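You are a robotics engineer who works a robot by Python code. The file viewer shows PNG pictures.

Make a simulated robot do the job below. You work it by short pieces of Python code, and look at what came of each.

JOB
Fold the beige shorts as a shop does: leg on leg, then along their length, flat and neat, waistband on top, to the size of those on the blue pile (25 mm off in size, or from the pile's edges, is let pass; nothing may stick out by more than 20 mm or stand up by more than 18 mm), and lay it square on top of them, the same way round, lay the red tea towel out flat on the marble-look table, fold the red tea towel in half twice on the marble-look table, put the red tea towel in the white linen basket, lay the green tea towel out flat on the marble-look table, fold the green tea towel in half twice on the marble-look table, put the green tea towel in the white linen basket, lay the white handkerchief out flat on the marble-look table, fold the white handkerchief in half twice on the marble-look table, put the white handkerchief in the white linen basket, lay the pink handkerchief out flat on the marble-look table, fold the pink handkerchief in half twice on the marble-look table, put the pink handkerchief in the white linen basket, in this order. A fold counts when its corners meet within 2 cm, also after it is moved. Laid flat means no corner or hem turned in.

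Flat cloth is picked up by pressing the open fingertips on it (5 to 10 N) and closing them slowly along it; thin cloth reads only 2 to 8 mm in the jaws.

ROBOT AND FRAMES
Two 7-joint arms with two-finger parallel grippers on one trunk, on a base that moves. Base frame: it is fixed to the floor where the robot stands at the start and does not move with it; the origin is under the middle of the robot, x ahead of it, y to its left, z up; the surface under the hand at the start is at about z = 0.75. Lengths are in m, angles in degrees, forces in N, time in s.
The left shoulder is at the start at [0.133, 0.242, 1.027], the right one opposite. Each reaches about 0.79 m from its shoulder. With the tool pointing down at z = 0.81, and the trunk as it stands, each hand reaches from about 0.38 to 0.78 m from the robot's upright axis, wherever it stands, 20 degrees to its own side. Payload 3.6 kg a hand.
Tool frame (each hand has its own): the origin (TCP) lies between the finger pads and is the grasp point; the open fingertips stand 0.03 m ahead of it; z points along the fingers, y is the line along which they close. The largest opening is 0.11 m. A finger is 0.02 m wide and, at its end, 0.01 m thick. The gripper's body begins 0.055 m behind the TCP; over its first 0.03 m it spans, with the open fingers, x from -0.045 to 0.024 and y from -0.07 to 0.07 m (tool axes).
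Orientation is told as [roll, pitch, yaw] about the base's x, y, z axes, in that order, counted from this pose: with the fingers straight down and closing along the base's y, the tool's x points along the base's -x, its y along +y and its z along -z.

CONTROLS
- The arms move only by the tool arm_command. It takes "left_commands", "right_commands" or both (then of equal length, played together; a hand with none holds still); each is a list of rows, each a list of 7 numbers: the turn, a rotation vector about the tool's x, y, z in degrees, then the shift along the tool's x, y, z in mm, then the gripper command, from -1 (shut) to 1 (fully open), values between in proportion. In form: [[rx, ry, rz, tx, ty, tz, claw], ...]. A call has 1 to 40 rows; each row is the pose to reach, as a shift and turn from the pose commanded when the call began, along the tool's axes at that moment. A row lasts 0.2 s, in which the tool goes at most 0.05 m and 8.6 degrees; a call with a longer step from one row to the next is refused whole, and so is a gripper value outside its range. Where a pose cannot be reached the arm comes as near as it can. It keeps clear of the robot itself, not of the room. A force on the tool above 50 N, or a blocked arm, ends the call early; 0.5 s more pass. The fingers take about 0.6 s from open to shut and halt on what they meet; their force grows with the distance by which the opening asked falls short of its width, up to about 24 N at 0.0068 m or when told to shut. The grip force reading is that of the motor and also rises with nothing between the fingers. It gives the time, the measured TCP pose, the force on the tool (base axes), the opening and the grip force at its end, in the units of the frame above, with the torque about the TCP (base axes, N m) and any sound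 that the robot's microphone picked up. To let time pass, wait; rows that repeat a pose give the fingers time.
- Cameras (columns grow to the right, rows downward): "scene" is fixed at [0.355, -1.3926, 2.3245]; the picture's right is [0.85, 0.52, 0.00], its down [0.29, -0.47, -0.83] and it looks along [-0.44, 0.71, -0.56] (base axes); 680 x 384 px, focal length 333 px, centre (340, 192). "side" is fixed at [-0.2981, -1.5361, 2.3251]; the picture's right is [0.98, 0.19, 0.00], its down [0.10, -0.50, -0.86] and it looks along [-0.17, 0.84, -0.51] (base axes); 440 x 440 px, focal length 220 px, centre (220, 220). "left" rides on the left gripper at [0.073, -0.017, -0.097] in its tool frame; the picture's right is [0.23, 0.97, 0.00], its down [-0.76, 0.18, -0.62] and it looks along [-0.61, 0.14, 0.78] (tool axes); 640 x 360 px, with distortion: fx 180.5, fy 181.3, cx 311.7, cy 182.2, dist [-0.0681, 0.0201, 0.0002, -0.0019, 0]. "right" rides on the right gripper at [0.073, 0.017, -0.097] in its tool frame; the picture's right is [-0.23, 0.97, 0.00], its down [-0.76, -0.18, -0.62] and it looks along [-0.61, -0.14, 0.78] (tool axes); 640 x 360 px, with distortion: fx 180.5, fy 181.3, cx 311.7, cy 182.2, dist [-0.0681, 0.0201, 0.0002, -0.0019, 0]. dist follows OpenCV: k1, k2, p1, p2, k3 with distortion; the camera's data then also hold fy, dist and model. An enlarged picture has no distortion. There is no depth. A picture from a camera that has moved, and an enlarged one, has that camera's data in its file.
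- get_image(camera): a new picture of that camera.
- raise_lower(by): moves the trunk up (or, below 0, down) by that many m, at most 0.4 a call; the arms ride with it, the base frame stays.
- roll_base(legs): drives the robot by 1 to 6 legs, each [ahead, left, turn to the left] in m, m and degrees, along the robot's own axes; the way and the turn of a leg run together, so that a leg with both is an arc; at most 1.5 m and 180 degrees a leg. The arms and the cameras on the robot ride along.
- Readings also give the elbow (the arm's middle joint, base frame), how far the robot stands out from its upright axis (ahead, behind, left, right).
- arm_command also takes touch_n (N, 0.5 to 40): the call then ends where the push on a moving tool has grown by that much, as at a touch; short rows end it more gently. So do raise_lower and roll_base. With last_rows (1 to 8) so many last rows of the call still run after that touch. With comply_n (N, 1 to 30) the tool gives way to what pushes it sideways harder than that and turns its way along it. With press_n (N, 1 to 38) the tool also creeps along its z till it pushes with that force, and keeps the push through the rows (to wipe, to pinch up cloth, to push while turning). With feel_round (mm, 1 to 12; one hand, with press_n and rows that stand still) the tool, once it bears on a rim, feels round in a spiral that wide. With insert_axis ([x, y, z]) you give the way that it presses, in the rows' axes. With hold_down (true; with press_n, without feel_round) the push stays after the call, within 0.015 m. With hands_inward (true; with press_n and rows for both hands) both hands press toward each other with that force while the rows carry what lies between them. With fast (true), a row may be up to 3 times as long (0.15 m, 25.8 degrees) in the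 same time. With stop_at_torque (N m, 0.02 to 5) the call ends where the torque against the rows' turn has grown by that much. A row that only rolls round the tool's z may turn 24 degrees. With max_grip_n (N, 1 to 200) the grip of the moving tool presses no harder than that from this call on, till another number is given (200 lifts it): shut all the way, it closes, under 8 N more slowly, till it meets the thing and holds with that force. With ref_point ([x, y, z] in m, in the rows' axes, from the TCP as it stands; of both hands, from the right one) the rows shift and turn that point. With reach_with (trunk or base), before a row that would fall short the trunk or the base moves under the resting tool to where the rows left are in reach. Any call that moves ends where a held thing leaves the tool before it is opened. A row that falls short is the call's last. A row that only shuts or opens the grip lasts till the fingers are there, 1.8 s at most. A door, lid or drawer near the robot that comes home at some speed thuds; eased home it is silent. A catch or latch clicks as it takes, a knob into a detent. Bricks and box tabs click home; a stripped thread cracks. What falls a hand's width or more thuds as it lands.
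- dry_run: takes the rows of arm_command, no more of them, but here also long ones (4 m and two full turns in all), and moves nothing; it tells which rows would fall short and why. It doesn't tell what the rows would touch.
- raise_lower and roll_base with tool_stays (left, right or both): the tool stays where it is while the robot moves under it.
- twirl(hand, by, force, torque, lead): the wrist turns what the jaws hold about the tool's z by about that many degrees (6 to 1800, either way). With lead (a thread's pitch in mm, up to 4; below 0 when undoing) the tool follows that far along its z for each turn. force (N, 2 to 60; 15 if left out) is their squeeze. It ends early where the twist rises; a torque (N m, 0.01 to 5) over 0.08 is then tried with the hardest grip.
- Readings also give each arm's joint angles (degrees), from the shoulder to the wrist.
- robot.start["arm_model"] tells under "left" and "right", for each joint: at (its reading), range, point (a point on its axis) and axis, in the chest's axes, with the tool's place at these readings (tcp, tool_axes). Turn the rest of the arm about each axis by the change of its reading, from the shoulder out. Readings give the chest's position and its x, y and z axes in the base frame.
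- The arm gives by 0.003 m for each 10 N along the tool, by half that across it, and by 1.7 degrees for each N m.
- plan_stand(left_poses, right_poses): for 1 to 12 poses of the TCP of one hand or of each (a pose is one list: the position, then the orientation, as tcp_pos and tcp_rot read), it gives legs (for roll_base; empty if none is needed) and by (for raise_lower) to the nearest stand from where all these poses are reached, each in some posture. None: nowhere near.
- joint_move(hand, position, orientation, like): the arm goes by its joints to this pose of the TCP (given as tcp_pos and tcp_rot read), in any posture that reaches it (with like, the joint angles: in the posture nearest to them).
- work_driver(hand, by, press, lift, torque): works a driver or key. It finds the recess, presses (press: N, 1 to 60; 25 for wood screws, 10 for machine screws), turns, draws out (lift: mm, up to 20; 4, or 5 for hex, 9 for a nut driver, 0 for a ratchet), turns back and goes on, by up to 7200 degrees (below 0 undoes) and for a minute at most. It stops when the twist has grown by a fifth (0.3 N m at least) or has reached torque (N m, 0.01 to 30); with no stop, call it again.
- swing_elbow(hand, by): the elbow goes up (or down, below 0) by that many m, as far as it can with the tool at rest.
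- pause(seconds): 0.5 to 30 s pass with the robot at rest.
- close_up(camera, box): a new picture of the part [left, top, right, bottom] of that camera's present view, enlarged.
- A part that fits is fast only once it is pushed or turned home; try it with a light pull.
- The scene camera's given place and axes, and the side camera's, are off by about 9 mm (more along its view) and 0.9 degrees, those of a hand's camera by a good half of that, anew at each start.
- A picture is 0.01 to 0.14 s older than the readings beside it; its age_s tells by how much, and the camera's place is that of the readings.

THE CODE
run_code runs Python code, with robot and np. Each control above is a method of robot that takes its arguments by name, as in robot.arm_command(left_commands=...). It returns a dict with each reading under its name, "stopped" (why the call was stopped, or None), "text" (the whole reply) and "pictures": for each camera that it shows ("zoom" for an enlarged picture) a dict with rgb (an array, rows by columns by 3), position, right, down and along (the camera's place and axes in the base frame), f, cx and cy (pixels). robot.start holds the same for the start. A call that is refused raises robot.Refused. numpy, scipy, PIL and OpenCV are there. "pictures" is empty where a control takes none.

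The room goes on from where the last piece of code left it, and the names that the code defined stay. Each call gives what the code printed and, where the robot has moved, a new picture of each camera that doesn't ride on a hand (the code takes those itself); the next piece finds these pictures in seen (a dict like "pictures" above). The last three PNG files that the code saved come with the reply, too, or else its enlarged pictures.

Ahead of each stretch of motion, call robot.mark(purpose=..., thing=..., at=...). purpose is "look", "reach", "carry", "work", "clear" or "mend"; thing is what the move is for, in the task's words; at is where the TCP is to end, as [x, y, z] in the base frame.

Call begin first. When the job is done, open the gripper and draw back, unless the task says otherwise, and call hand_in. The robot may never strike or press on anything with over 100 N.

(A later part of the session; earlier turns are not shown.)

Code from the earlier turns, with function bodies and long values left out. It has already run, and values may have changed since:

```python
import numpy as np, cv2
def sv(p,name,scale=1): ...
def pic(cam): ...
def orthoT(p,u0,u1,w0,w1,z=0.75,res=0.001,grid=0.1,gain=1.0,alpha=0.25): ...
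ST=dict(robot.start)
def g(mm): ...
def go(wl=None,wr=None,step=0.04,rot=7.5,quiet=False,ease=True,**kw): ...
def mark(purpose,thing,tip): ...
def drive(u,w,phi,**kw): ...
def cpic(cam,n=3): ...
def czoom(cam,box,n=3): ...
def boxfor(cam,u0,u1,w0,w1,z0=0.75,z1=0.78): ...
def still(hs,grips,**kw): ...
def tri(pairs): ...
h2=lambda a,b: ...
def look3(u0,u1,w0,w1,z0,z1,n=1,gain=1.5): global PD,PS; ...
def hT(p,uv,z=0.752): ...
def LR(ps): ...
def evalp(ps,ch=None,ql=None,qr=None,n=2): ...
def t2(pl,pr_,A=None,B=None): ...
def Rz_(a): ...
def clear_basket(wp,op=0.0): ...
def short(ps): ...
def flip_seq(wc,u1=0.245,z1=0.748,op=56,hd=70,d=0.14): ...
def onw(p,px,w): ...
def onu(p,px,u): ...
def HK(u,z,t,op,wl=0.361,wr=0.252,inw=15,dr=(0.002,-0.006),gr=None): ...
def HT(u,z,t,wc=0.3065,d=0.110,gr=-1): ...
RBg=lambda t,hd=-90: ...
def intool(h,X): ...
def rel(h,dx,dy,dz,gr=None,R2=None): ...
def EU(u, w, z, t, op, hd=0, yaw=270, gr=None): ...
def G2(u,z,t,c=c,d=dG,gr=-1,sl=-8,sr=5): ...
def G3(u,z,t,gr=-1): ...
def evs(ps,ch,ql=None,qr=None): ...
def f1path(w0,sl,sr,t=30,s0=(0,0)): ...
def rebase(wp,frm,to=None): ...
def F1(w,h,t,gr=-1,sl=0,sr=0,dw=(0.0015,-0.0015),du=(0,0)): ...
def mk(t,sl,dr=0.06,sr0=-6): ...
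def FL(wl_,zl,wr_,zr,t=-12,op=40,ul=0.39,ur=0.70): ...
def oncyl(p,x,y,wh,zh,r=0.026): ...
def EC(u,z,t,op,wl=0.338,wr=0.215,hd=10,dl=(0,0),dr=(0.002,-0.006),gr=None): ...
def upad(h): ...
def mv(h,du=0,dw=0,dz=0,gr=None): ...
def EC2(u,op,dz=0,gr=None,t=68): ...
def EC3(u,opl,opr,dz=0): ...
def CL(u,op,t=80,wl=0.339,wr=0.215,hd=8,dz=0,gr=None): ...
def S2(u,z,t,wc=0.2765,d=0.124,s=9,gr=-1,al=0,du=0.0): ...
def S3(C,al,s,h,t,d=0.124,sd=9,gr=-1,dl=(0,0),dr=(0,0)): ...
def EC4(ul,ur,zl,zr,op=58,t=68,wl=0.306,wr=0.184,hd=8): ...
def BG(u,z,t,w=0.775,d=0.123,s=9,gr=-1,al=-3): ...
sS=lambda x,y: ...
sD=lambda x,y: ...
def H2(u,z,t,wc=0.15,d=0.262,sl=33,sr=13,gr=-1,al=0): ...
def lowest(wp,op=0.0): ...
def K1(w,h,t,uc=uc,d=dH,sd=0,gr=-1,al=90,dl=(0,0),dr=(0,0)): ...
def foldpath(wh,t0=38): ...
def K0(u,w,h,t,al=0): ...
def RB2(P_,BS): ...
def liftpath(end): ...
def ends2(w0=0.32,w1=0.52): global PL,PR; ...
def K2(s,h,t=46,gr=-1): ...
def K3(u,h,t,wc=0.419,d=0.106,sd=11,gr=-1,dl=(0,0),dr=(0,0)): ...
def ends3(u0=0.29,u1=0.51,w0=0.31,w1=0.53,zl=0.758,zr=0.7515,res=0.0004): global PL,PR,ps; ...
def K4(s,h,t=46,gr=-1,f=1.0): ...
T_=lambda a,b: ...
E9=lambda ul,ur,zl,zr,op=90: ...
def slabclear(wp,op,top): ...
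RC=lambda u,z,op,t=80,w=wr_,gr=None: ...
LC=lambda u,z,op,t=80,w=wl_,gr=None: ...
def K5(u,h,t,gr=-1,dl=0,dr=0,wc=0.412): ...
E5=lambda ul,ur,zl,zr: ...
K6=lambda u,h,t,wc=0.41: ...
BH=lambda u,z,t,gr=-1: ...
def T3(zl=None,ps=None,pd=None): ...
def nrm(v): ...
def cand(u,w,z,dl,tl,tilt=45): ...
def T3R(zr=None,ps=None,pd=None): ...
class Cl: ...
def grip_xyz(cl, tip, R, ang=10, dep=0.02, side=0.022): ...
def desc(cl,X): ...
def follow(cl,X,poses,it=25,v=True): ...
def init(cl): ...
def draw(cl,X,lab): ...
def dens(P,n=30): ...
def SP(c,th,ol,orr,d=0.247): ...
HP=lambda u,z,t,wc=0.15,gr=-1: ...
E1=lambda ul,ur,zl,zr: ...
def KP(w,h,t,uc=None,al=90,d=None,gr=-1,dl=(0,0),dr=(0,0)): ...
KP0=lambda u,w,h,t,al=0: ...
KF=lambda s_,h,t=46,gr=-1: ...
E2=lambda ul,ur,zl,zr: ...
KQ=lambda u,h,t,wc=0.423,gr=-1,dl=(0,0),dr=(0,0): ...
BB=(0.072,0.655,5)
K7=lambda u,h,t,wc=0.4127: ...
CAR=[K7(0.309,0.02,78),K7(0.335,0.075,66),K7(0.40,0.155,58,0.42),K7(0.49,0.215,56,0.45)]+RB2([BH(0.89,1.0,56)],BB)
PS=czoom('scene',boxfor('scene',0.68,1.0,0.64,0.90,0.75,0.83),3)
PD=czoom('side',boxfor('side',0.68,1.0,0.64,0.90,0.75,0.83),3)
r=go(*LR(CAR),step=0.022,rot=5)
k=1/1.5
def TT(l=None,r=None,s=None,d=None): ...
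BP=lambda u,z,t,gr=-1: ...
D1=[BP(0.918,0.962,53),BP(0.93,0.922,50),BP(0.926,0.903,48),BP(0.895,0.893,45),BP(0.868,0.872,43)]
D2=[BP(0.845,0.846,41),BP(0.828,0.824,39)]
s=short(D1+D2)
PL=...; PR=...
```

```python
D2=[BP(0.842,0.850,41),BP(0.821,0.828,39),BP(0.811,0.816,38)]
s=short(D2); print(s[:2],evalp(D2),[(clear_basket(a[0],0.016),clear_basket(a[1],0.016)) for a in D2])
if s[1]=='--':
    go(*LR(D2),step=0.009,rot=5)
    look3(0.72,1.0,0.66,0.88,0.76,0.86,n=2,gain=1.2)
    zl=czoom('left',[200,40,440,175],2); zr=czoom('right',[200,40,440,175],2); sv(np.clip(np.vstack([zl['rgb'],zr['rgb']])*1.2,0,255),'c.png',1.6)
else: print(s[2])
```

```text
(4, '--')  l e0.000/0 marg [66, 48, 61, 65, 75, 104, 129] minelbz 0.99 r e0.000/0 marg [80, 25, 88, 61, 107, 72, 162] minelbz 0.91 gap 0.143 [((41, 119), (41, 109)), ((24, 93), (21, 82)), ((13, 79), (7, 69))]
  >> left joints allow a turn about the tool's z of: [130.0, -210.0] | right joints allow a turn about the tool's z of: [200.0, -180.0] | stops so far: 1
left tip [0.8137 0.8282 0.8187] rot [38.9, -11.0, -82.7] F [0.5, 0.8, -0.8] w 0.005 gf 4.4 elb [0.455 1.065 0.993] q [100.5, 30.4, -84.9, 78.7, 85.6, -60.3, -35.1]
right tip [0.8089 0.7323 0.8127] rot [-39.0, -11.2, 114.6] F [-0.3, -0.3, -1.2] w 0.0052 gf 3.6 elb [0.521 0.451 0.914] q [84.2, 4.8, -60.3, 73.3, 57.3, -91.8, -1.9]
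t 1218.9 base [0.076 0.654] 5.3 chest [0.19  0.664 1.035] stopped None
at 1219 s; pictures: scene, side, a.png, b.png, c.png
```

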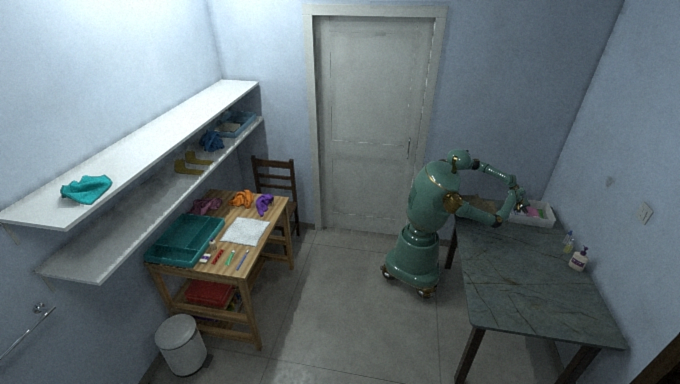

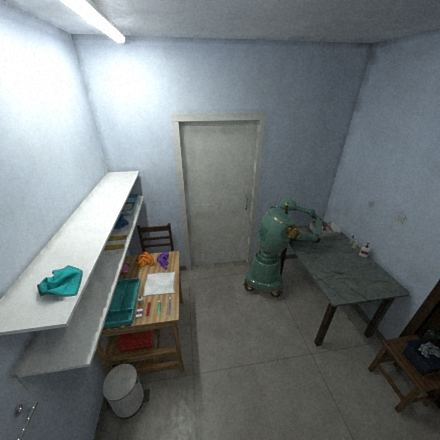

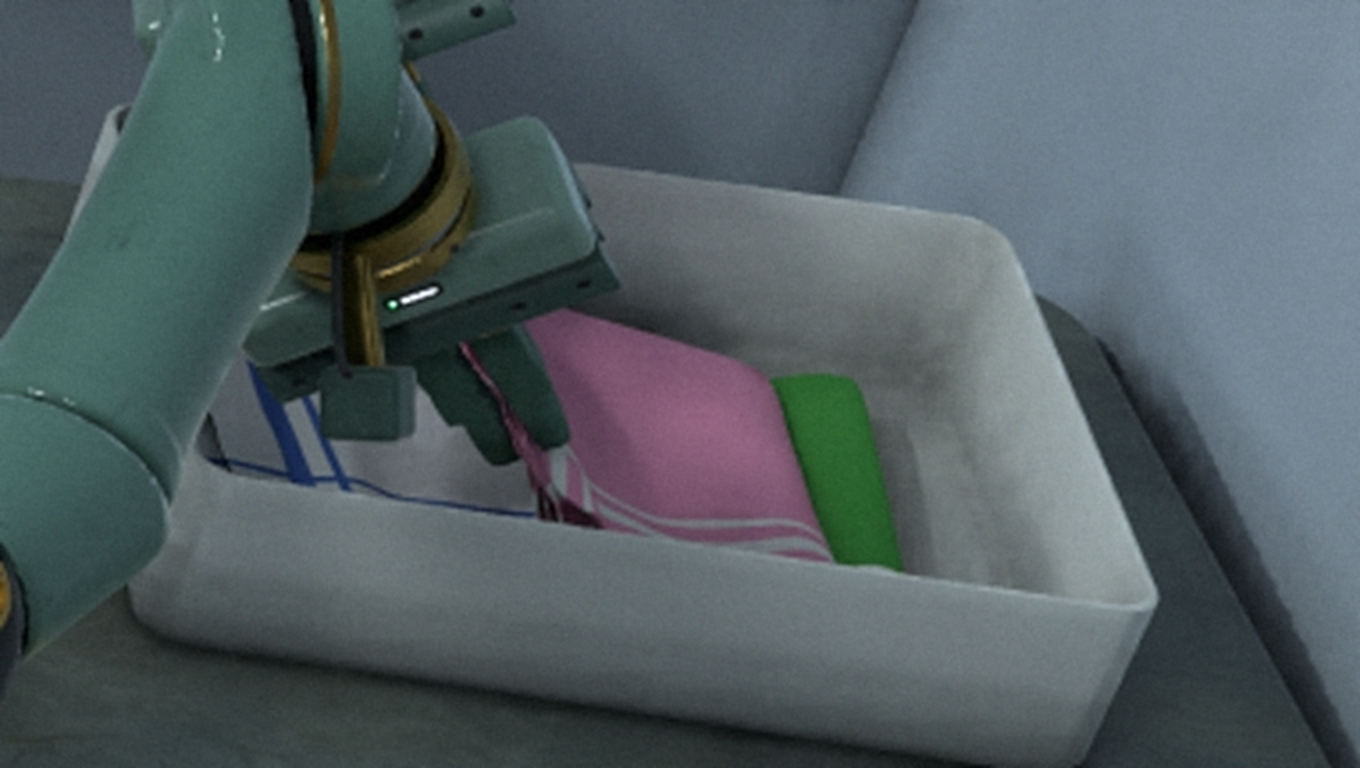

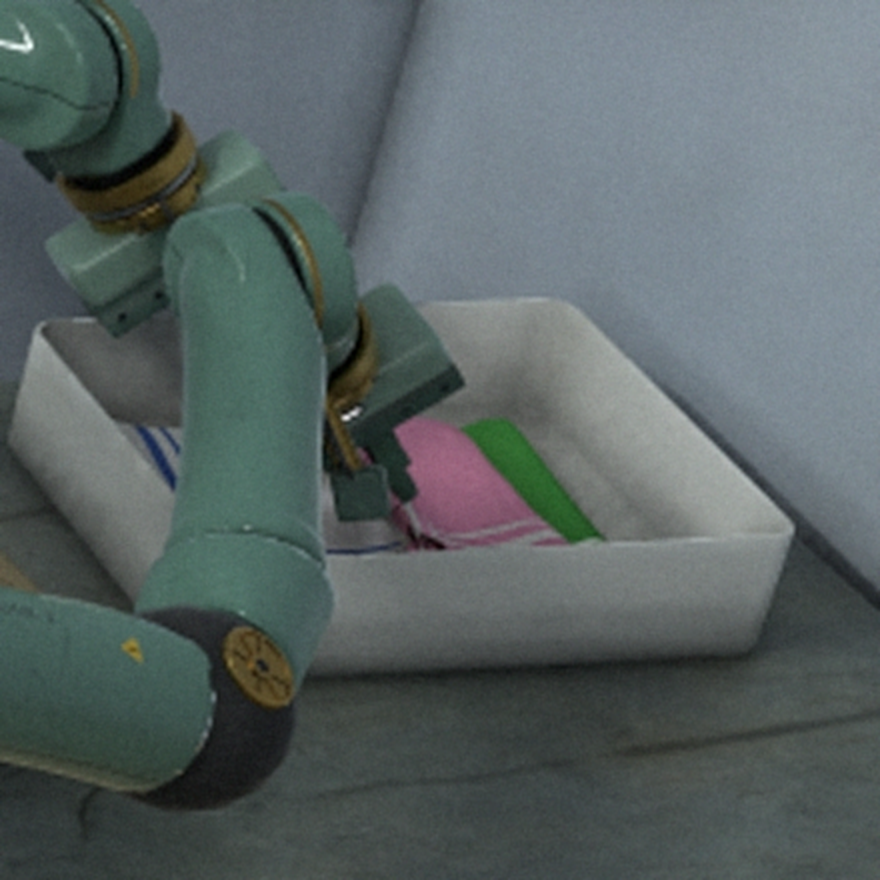

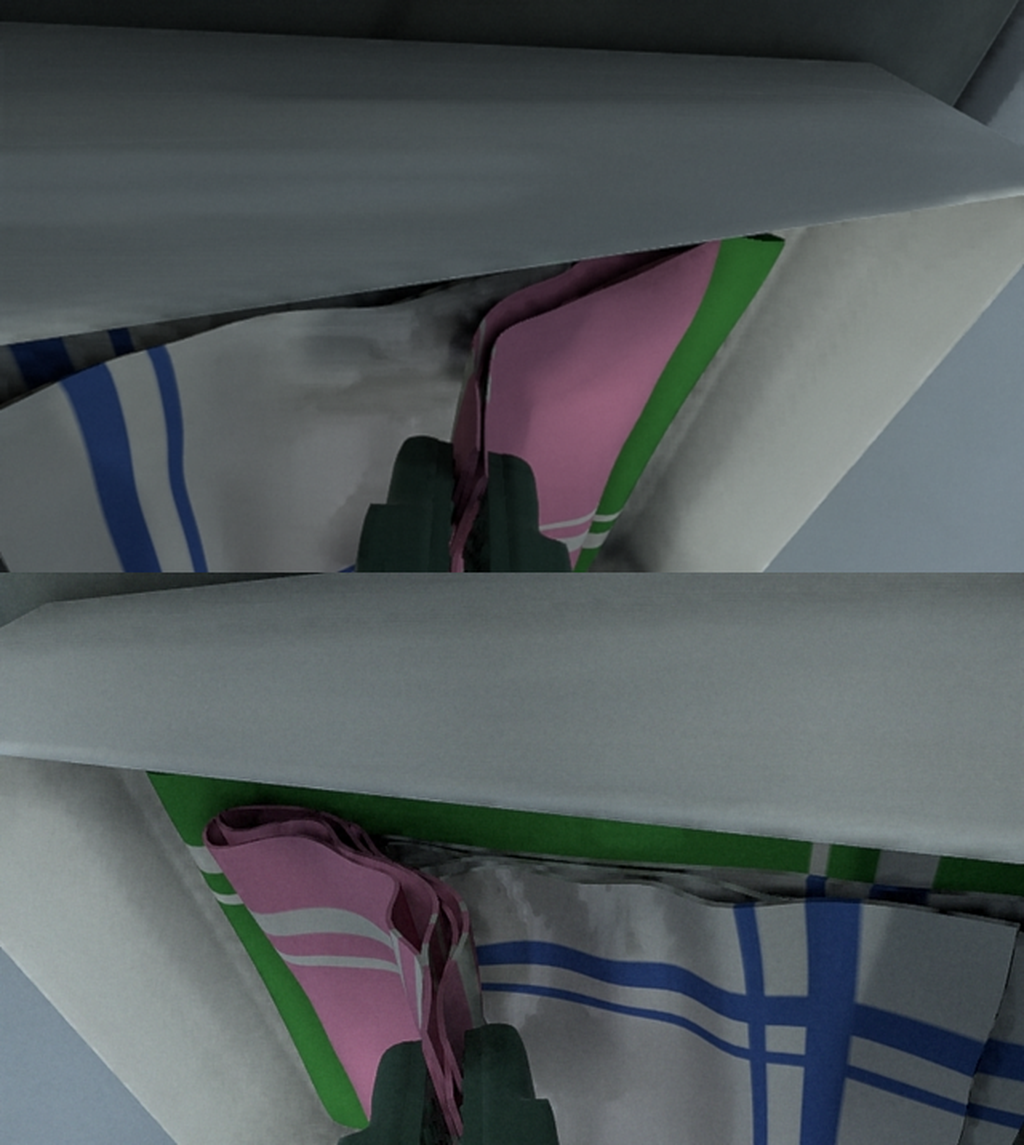

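```python
A=[BP(0.798,0.831,38,g(15)),BP(0.782,0.857,39,g(15)),BP(0.765,0.90,41,g(20))]
s=short(A); print(s[:2],evalp(A),[(clear_basket(a[0],0.016),clear_basket(a[1],0.016)) for a in A])
if s[1]=='--':
    mark('clear','pink handkerchief',(0.765,0.83,0.90))
    still(['left','right'],[g(15),g(15)])
    go(*LR(A),step=0.012,rot=5)
    look3(0.72,1.0,0.66,0.88,0.76,0.86,n=2,gain=1.2)
    zl=czoom('left',[180,40,440,186],2); zr=czoom('right',[180,40,440,186],2); sv(np.clip(np.vstack([zl['rgb'],zr['rgb']])*1.2,0,255),'c.png',1.6)
else: print(s[2])
```

```text
(4, '--')  l e0.000/0 marg [62, 54, 62, 49, 76, 95, 138] minelbz 1.00 r e0.000/0 marg [82, 28, 87, 56, 97, 52, 161] minelbz 0.91 gap 0.144 [((28, 78), (22, 68)), ((44, 84), (50, 72)), ((76, 110), (76, 100))]
  >> left_mean force: [0.46, 0.81, -0.82] | right_mean force: [-0.34, -0.19, -1.15] | left joints allow a turn about the tool's z of: [130.0, -210.0] | right joints allow a turn about the tool's z of: [200.0, -180.0] | stops so far: 1
  >> left joints allow a turn about the tool's z of: [150.0, -190.0] | right joints allow a turn about the tool's z of: [190.0, -190.0] | stops so far: 1
left tip [0.7678 0.8308 0.9035] rot [41.9, -10.6, -83.1] F [0.3, 0.9, -1.1] w 0.0211 gf 0.2 elb [0.432 1.102 1.035] q [109.3, 38.5, -84.6, 95.7, 88.3, -68.2, -23.1]
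right tip [0.7621 0.7346 0.897 ] rot [-41.8, -10.5, 115.6] F [-0.2, -0.4, -1.2] w 0.0182 gf 0.0 elb [0.529 0.445 0.933] q [87.8, 5.8, -57.0, 88.6, 66.9, -112.3, 11.2]
t 1226.7 base [0.076 0.654] 5.3 chest [0.191 0.664 1.034] stopped None
at 1227 s; pictures: scene, side, a.png, b.png, c.png
```

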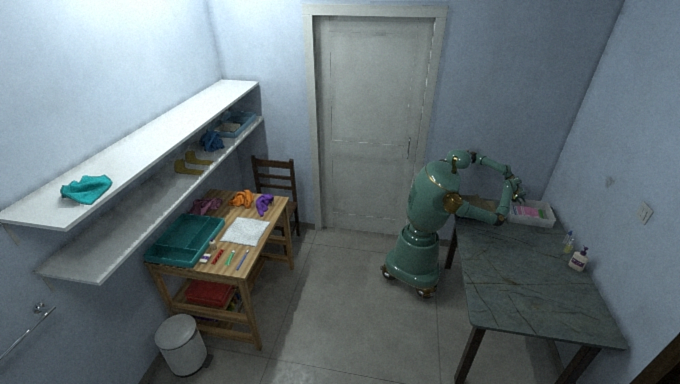

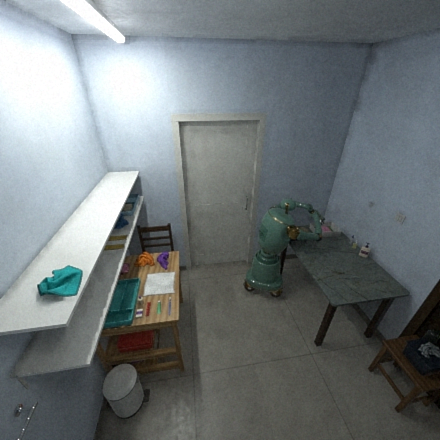

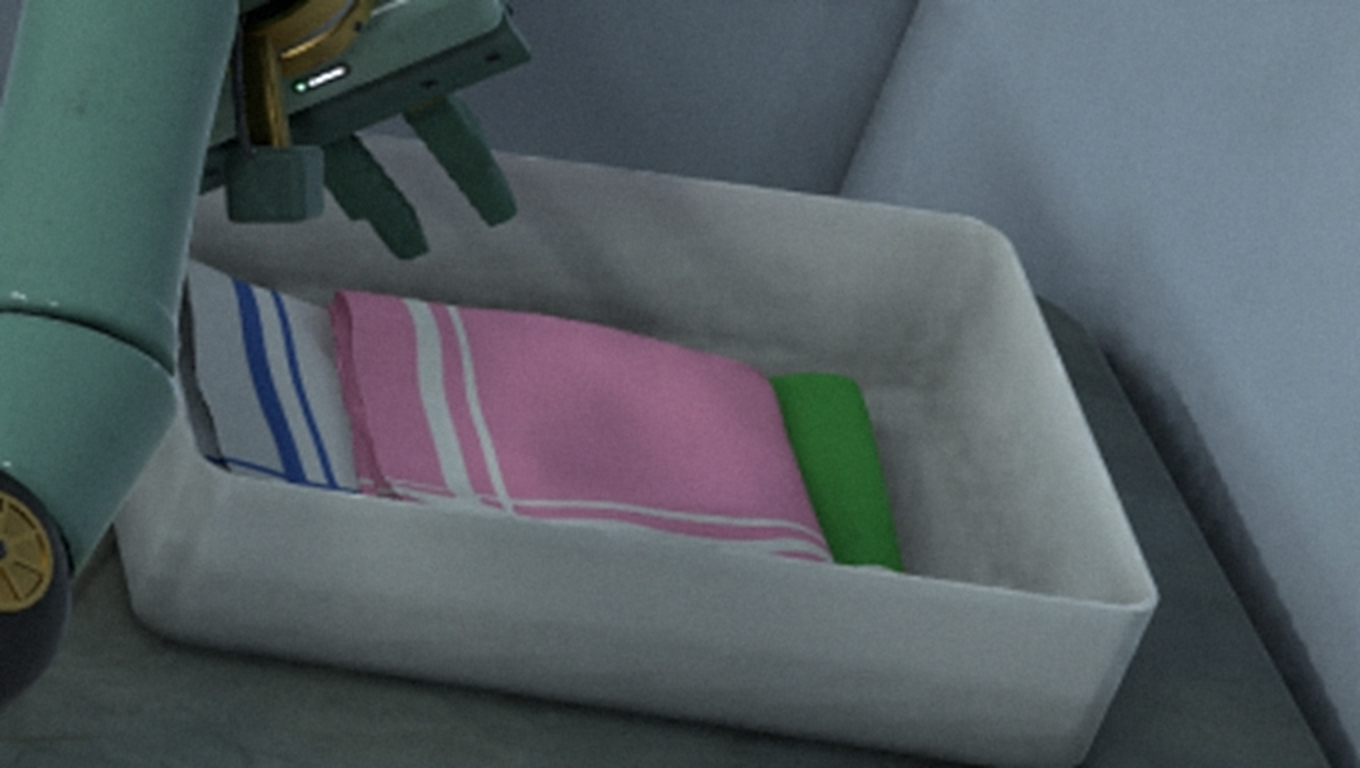

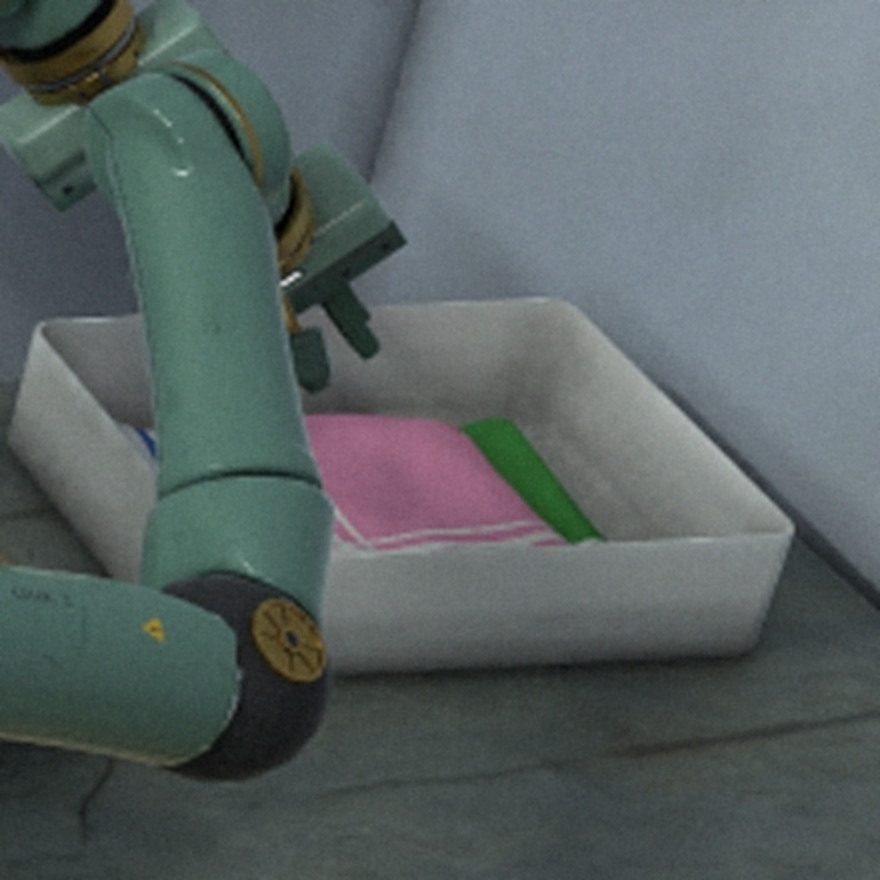

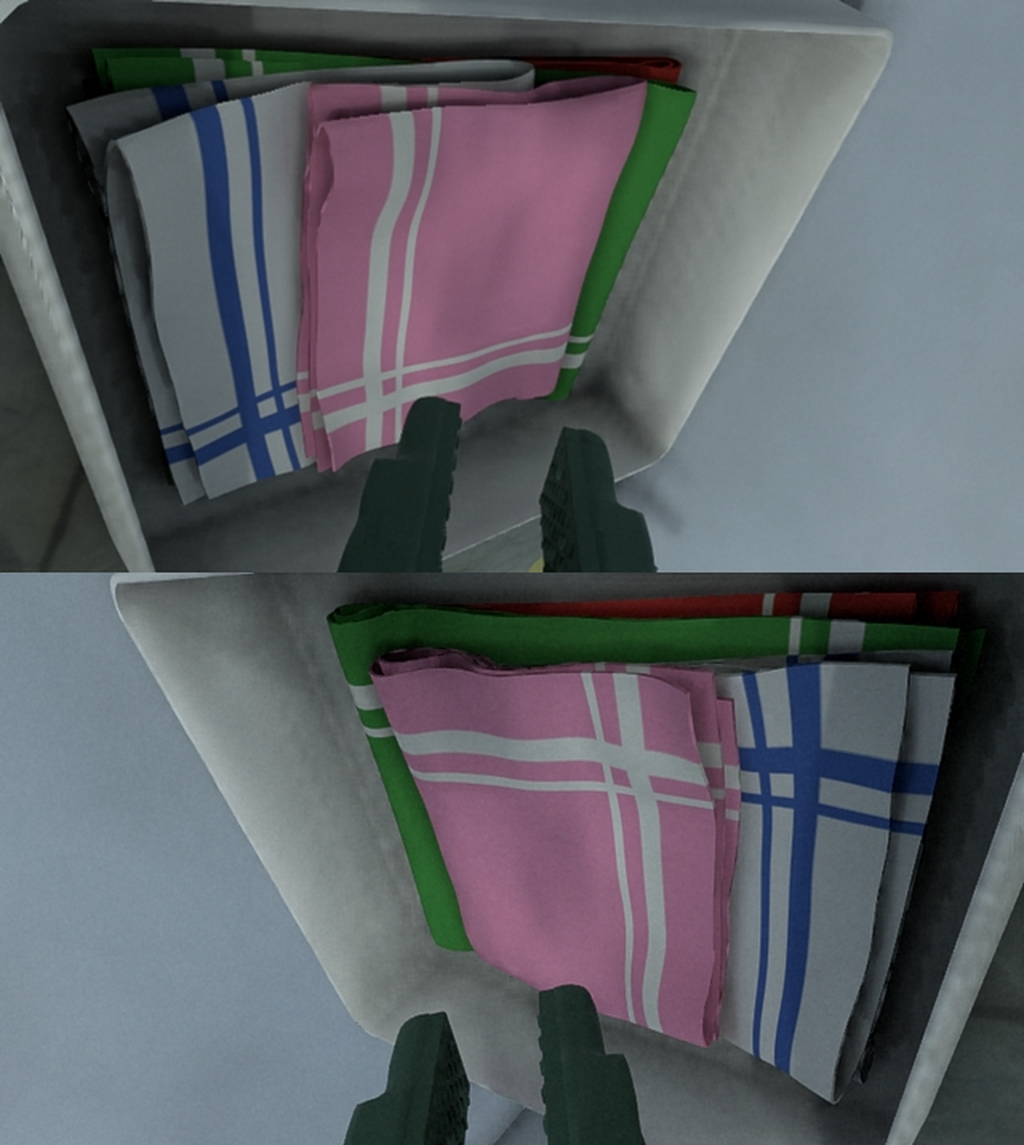

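```python
print(ST['text'][-900:])
ZL=czoom('left',[205,130,285,175],3); ZR=czoom('right',[340,35,440,91],3)
sv(np.clip(ZL['rgb']*1.7,0,255),'a.png',2); sv(np.clip(ZR['rgb']*1.6,0,255),'b.png',2)
PL=cpic('left',3); PR=cpic('right',3)
a=orthoT(PL,0.70,0.97,0.66,0.88,z=0.797,res=0.0004,grid=0.02,gain=1.5); b=orthoT(PR,0.70,0.97,0.66,0.88,z=0.79,res=0.0004,grid=0.02,gain=1.5); sv(np.hstack([a,b]),'c.png',1.3)
```

```text
9, -1.1]
left_ft_torque: [-0.09, -0.09, -0.06]
left_grip_width: 0.0211
left_gripper_force: 0.2
left_joint angles: [109.3, 38.5, -84.6, 95.7, 88.3, -68.2, -23.1]
left_elbow: [0.0289, 1.183, 1.0351]
right_tcp_pos: [0.4486, 0.9386, 0.919]
right_tcp_rot: [-41.8, -10.5, 115.6]
right_force: [-0.2, -0.4, -1.2]
right_ft_torque: [0.11, -0.12, 0.02]
right_grip_width: 0.0182
right_gripper_force: 0.0
right_joint angles: [87.8, 5.8, -57.0, 88.6, 66.9, -112.3, 11.2]
right_elbow: [0.3449, 0.5989, 0.9331]
left joints allow a turn about the tool's z of: [150.0, -190.0]
right joints allow a turn about the tool's z of: [190.0, -190.0]
trunk travel left (down, up): [-0.149, 0.615]
robot x, y, heading: [-0.1525, 0.6405, 25.3]
stands out: [0.72, 0.3, 0.48, 0.32]
chest position: [-0.048, 0.6893, 1.0342]
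chest axes: [[0.858, 0.4047, -0.3164], [-0.4267, 0.9044, -0.0001], [0.2861, 0.1351, 0.9486]]
stops so far: 1
at 1227 s; pictures: a.png, b.png, c.png
```

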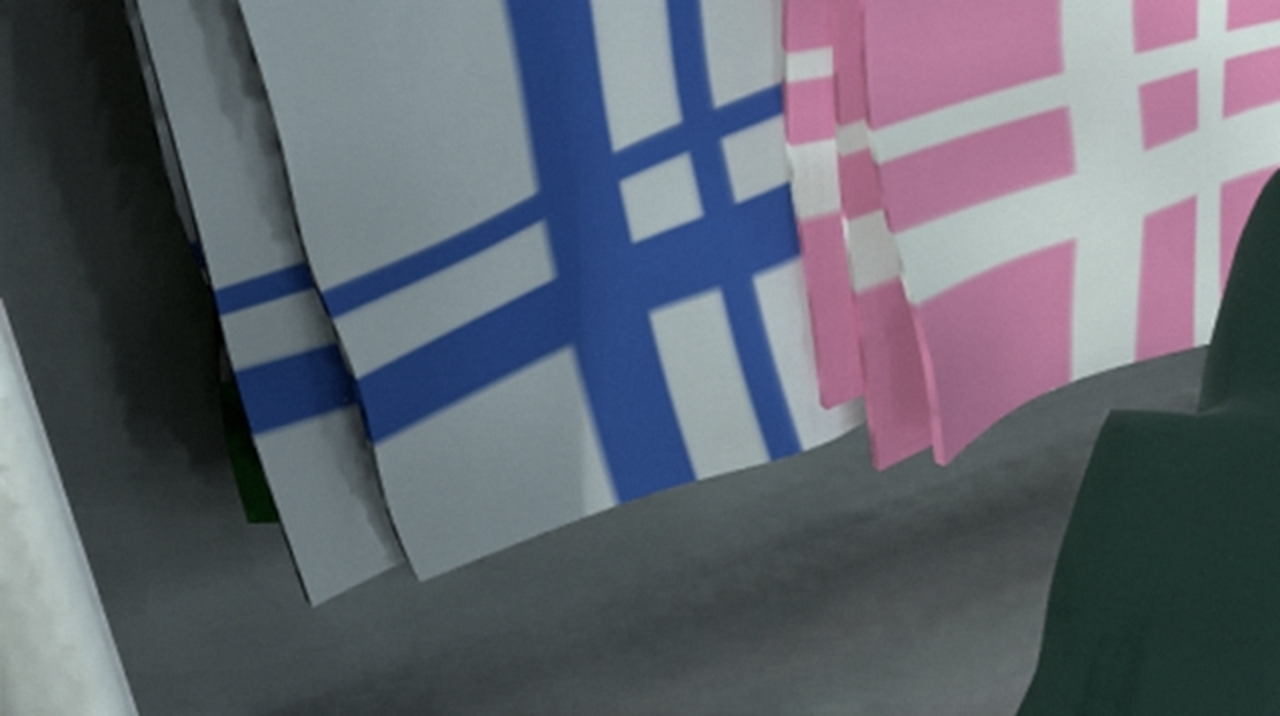

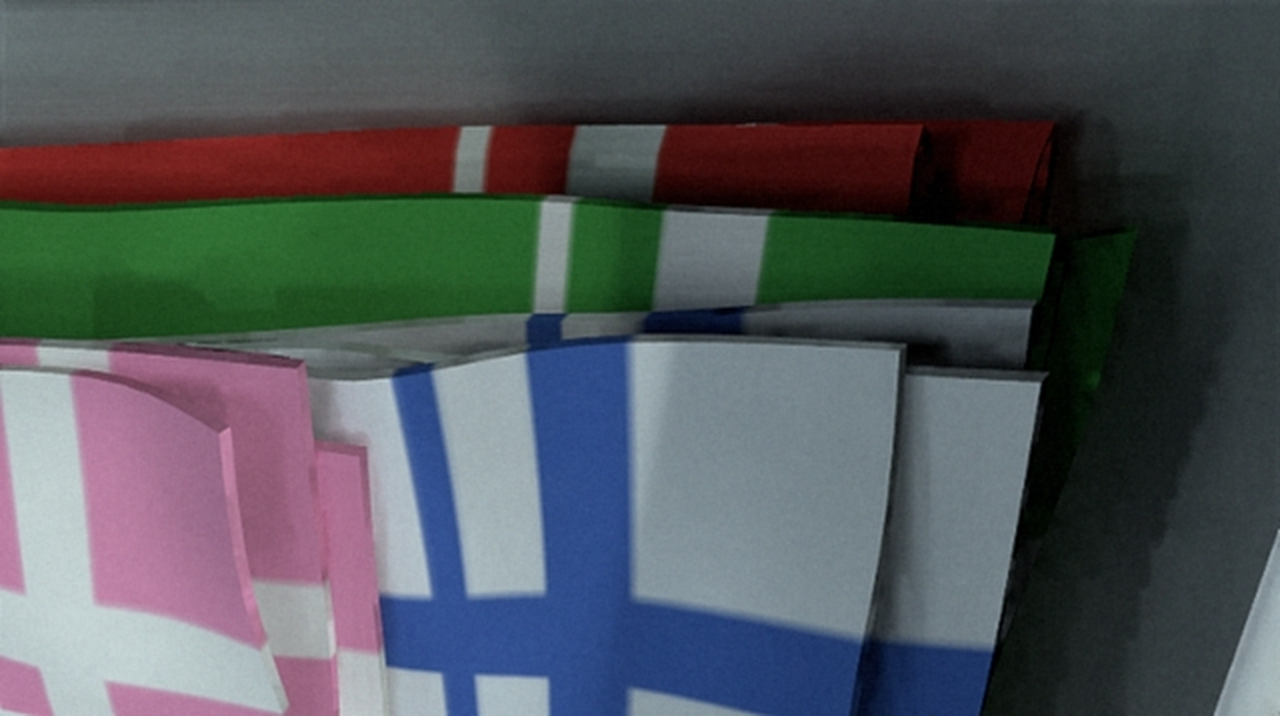

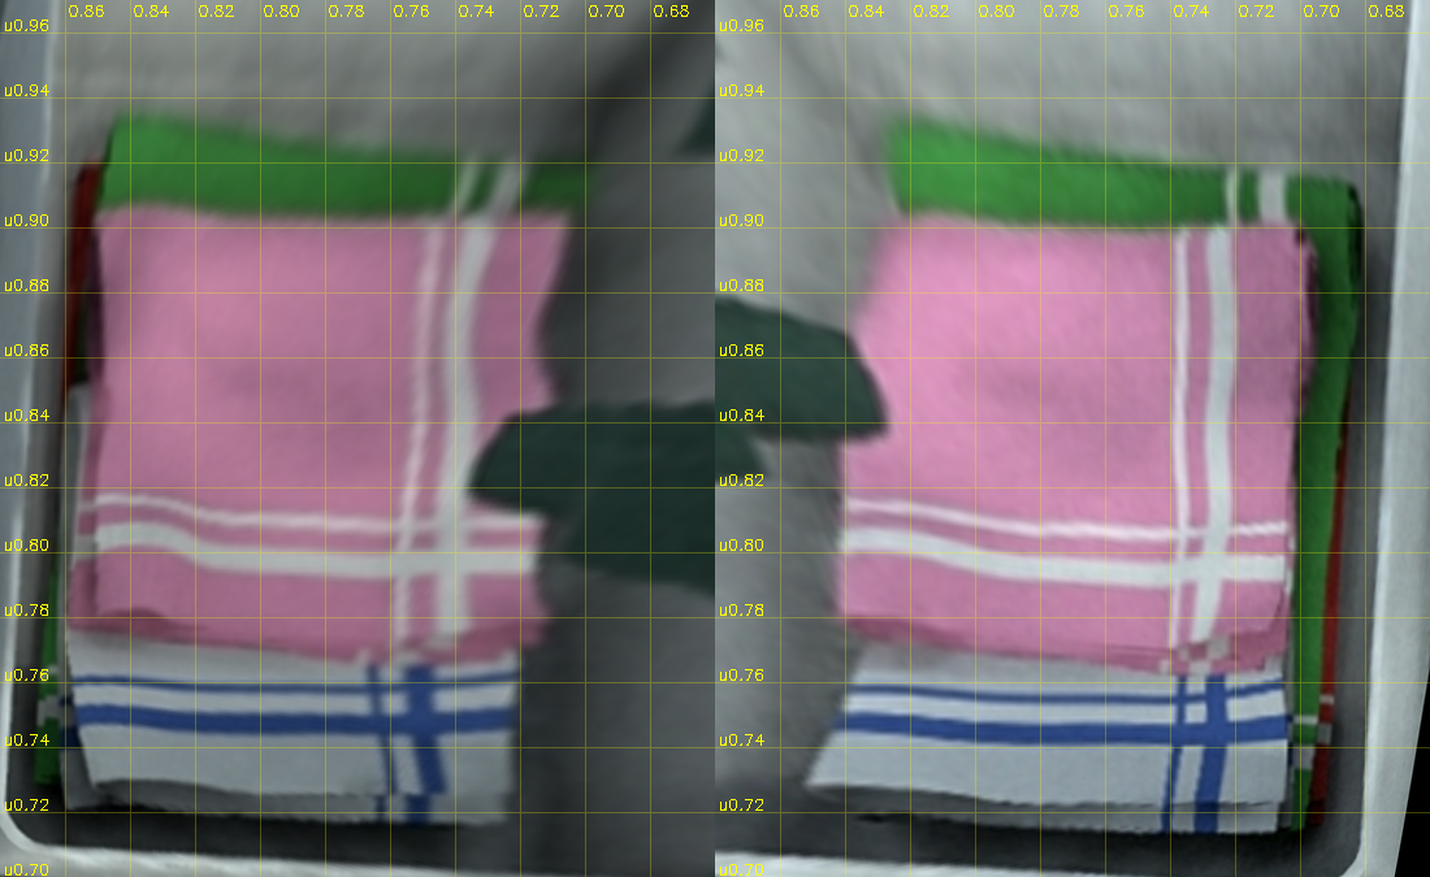

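```python
C={}
for k_,(a,b) in {'p4':((942,463),(227,429)),'p3':((877,468),(303,362)),'p2':((824,407),(366,448)),'w4':((420,580),(903,346)),'w3':((313,605),(1046,373))}.items():
    C[k_],e=t2(a,b); print(k_,C[k_],e)
for a,b in(('p4','p3'),('p4','p2'),('p3','p2'),('w4','w3')): print(a,b,round(np.linalg.norm(C[a]-C[b])*1000,1))
zz=C['w3'][2]
for dz in(0.003,0.005,0.007):
    X=hT(ZR,(1036,303),zz-dz); print('w lower',np.round(X,4),round(np.linalg.norm(X-C['w4'])*1000,1),round(np.linalg.norm(X-C['w3'])*1000,1))
for z in (0.762,0.768):
    g1=hT(ZR,(1054,235),z+0.005); g2=hT(ZR,(1134,228),z); r1=hT(ZR,(922,125),z-0.005); r2=hT(ZR,(1053,122),z-0.01); print(np.round(np.linalg.norm(g1-g2)*1000,1),np.round(np.linalg.norm(r1-r2)*1000,1))
PS=czoom('scene',boxfor('scene',0.28,0.64,0.59,0.94,0.75,0.83),3); sv(np.clip(PS['rgb']*1.2,0,255),'a.png',2)
PD=czoom('side',boxfor('side',0.3,0.6,0.95,1.2,0.95,1.12),3); sv(np.clip(PD['rgb']*1.3,0,255),'b.png',2)
```

```text
p4 [0.777  0.7087 0.7945] [3.3 3.3]
p3 [0.7722 0.7056 0.7898] [3.1 3.1]
p2 [0.7685 0.7136 0.7865] [3.1 3.1]
w4 [0.727  0.7077 0.7849] [2.4 2.4]
w3 [0.7173 0.7097 0.7849] [2.3 2.3]
p4 p3 7.4
p4 p2 12.7
p3 p2 9.4
w4 w3 9.9
w lower [0.7171 0.7064 0.7819] 10.4 4.5
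w lower [0.7176 0.7071 0.7799] 10.7 5.6
w lower [0.7181 0.7079 0.7779] 11.3 7.3
6.7 9.6
6.6 9.4
at 1227 s; pictures: a.png, b.png
```

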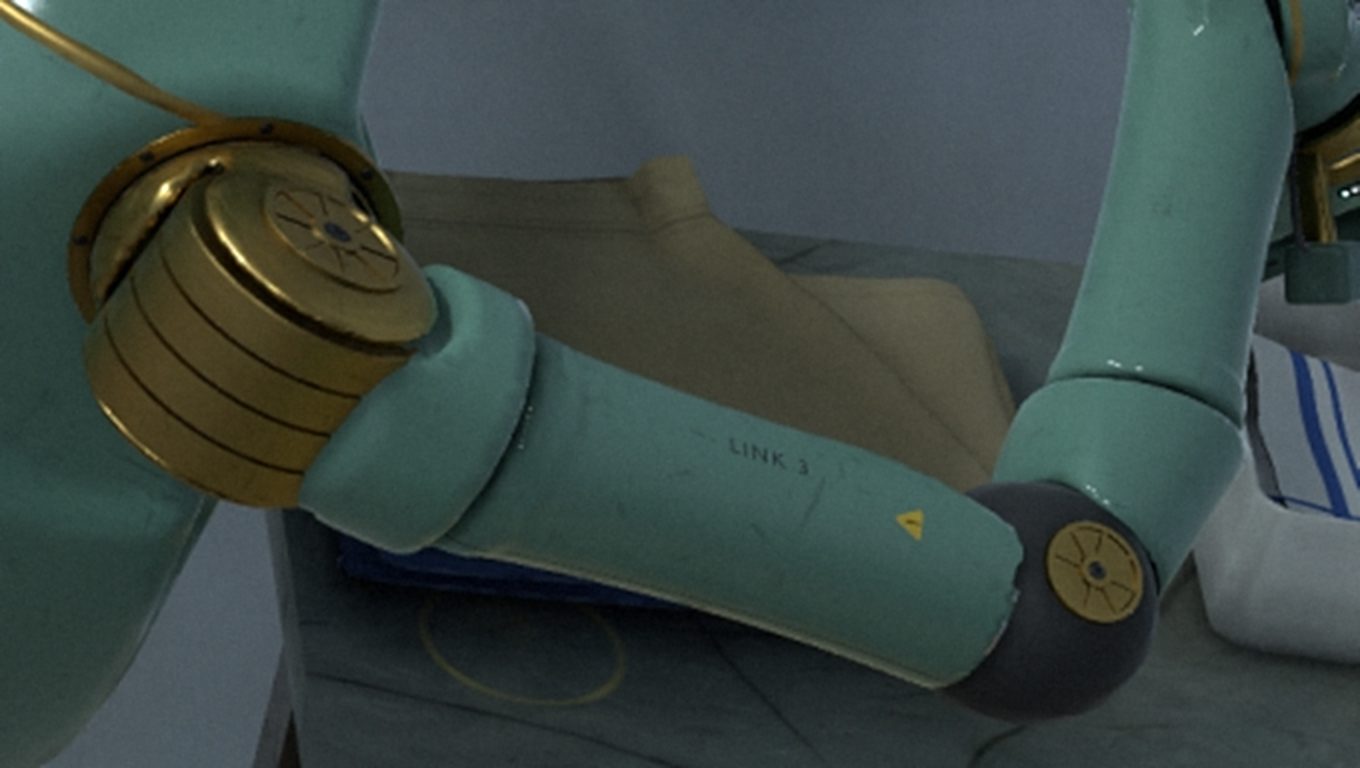

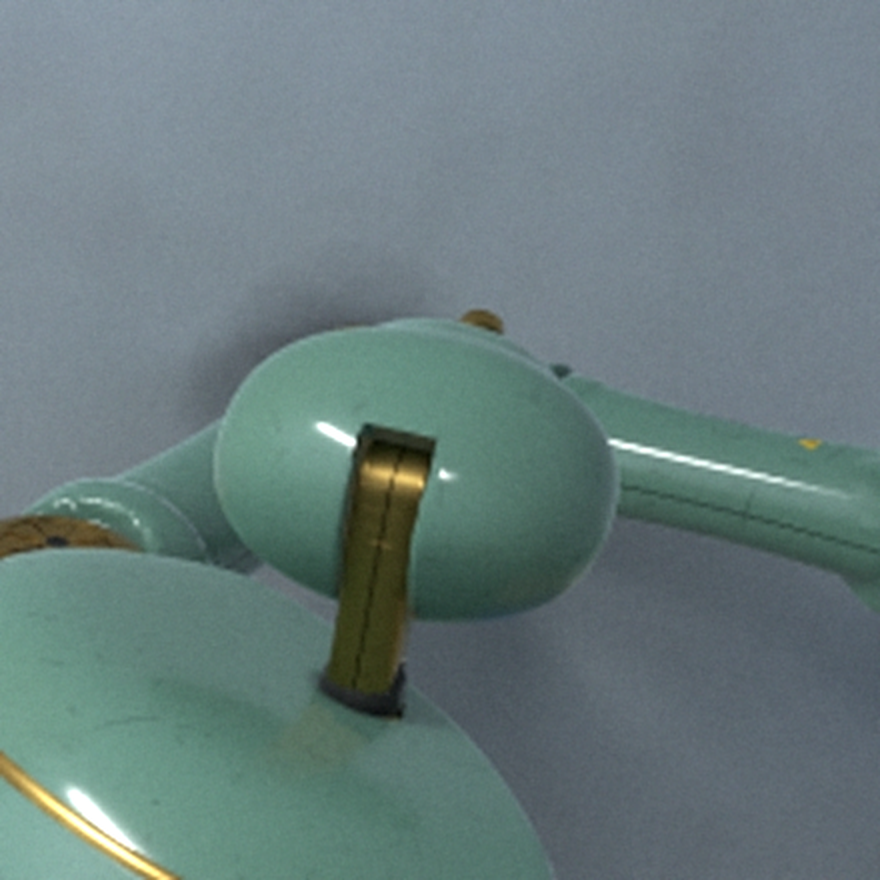

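```python
mark('clear','pink handkerchief',(0.42,0.56,0.98))
r=drive(-0.25,0.40,5)
if not r['stopped']:
    A=[(mv('left',-20,25,80,gr=1.0),mv('right',-20,-25,80,gr=1.0))]
    s=short(A); print(s[:2])
    if s[1]=='--': go(*LR(A),step=0.018,rot=5)
    else: print(s[2])
PS=czoom('scene',boxfor('scene',0.28,1.0,0.59,0.94,0.75,0.83),3); sv(np.clip(PS['rgb']*1.2,0,255),'a.png',2)
PD=czoom('side',boxfor('side',0.28,1.0,0.59,0.94,0.75,0.83),3); sv(np.clip(PD['rgb']*1.2,0,255),'b.png',2)
a=robot.start['pictures']['scene']['rgb']; b=pic('scene')['rgb']; sv(np.vstack([a,b]),'c.png',1.7)
```

```text
>> stops so far: 1
left tip [0.4489 0.5701 0.9036] rot [41.9, -10.6, -83.6] F [0.6, 0.8, -0.9] w 0.0211 gf 0.1 elb [0.114 0.844 1.035] q [109.3, 38.5, -84.6, 95.7, 88.3, -68.1, -23.1]
right tip [0.442  0.4741 0.8971] rot [-41.9, -10.5, 115.1] F [-0.2, -0.4, -1.3] w 0.0182 gf 0.0 elb [0.206 0.187 0.933] q [87.8, 5.8, -57.0, 88.6, 66.9, -112.3, 11.1]
t 1229.5 base [-0.24   0.396] 4.7 chest [-0.13   0.408  1.034] stopped None
(4, '--')
  >> left joints allow a turn about the tool's z of: [150.0, -200.0] | right joints allow a turn about the tool's z of: [180.0, -190.0] | stops so far: 1
left tip [0.4289 0.5955 0.9834] rot [41.8, -10.6, -83.6] F [0.6, 0.8, -1.0] w 0.11 gf 0.1 elb [0.098 0.859 1.072] q [117.5, 42.4, -81.2, 97.3, 101.0, -77.2, -24.1]
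right tip [0.4224 0.4493 0.9772] rot [-41.8, -10.6, 115.2] F [-0.4, -0.2, -1.2] w 0.11 gf 0.0 elb [0.217 0.175 0.975] q [95.3, 7.9, -52.0, 93.9, 82.6, -126.9, 19.2]
t 1231.3 base [-0.24   0.396] 4.7 chest [-0.13   0.408  1.034] stopped None
at 1231 s; pictures: scene, side, a.png, b.png, c.png
```

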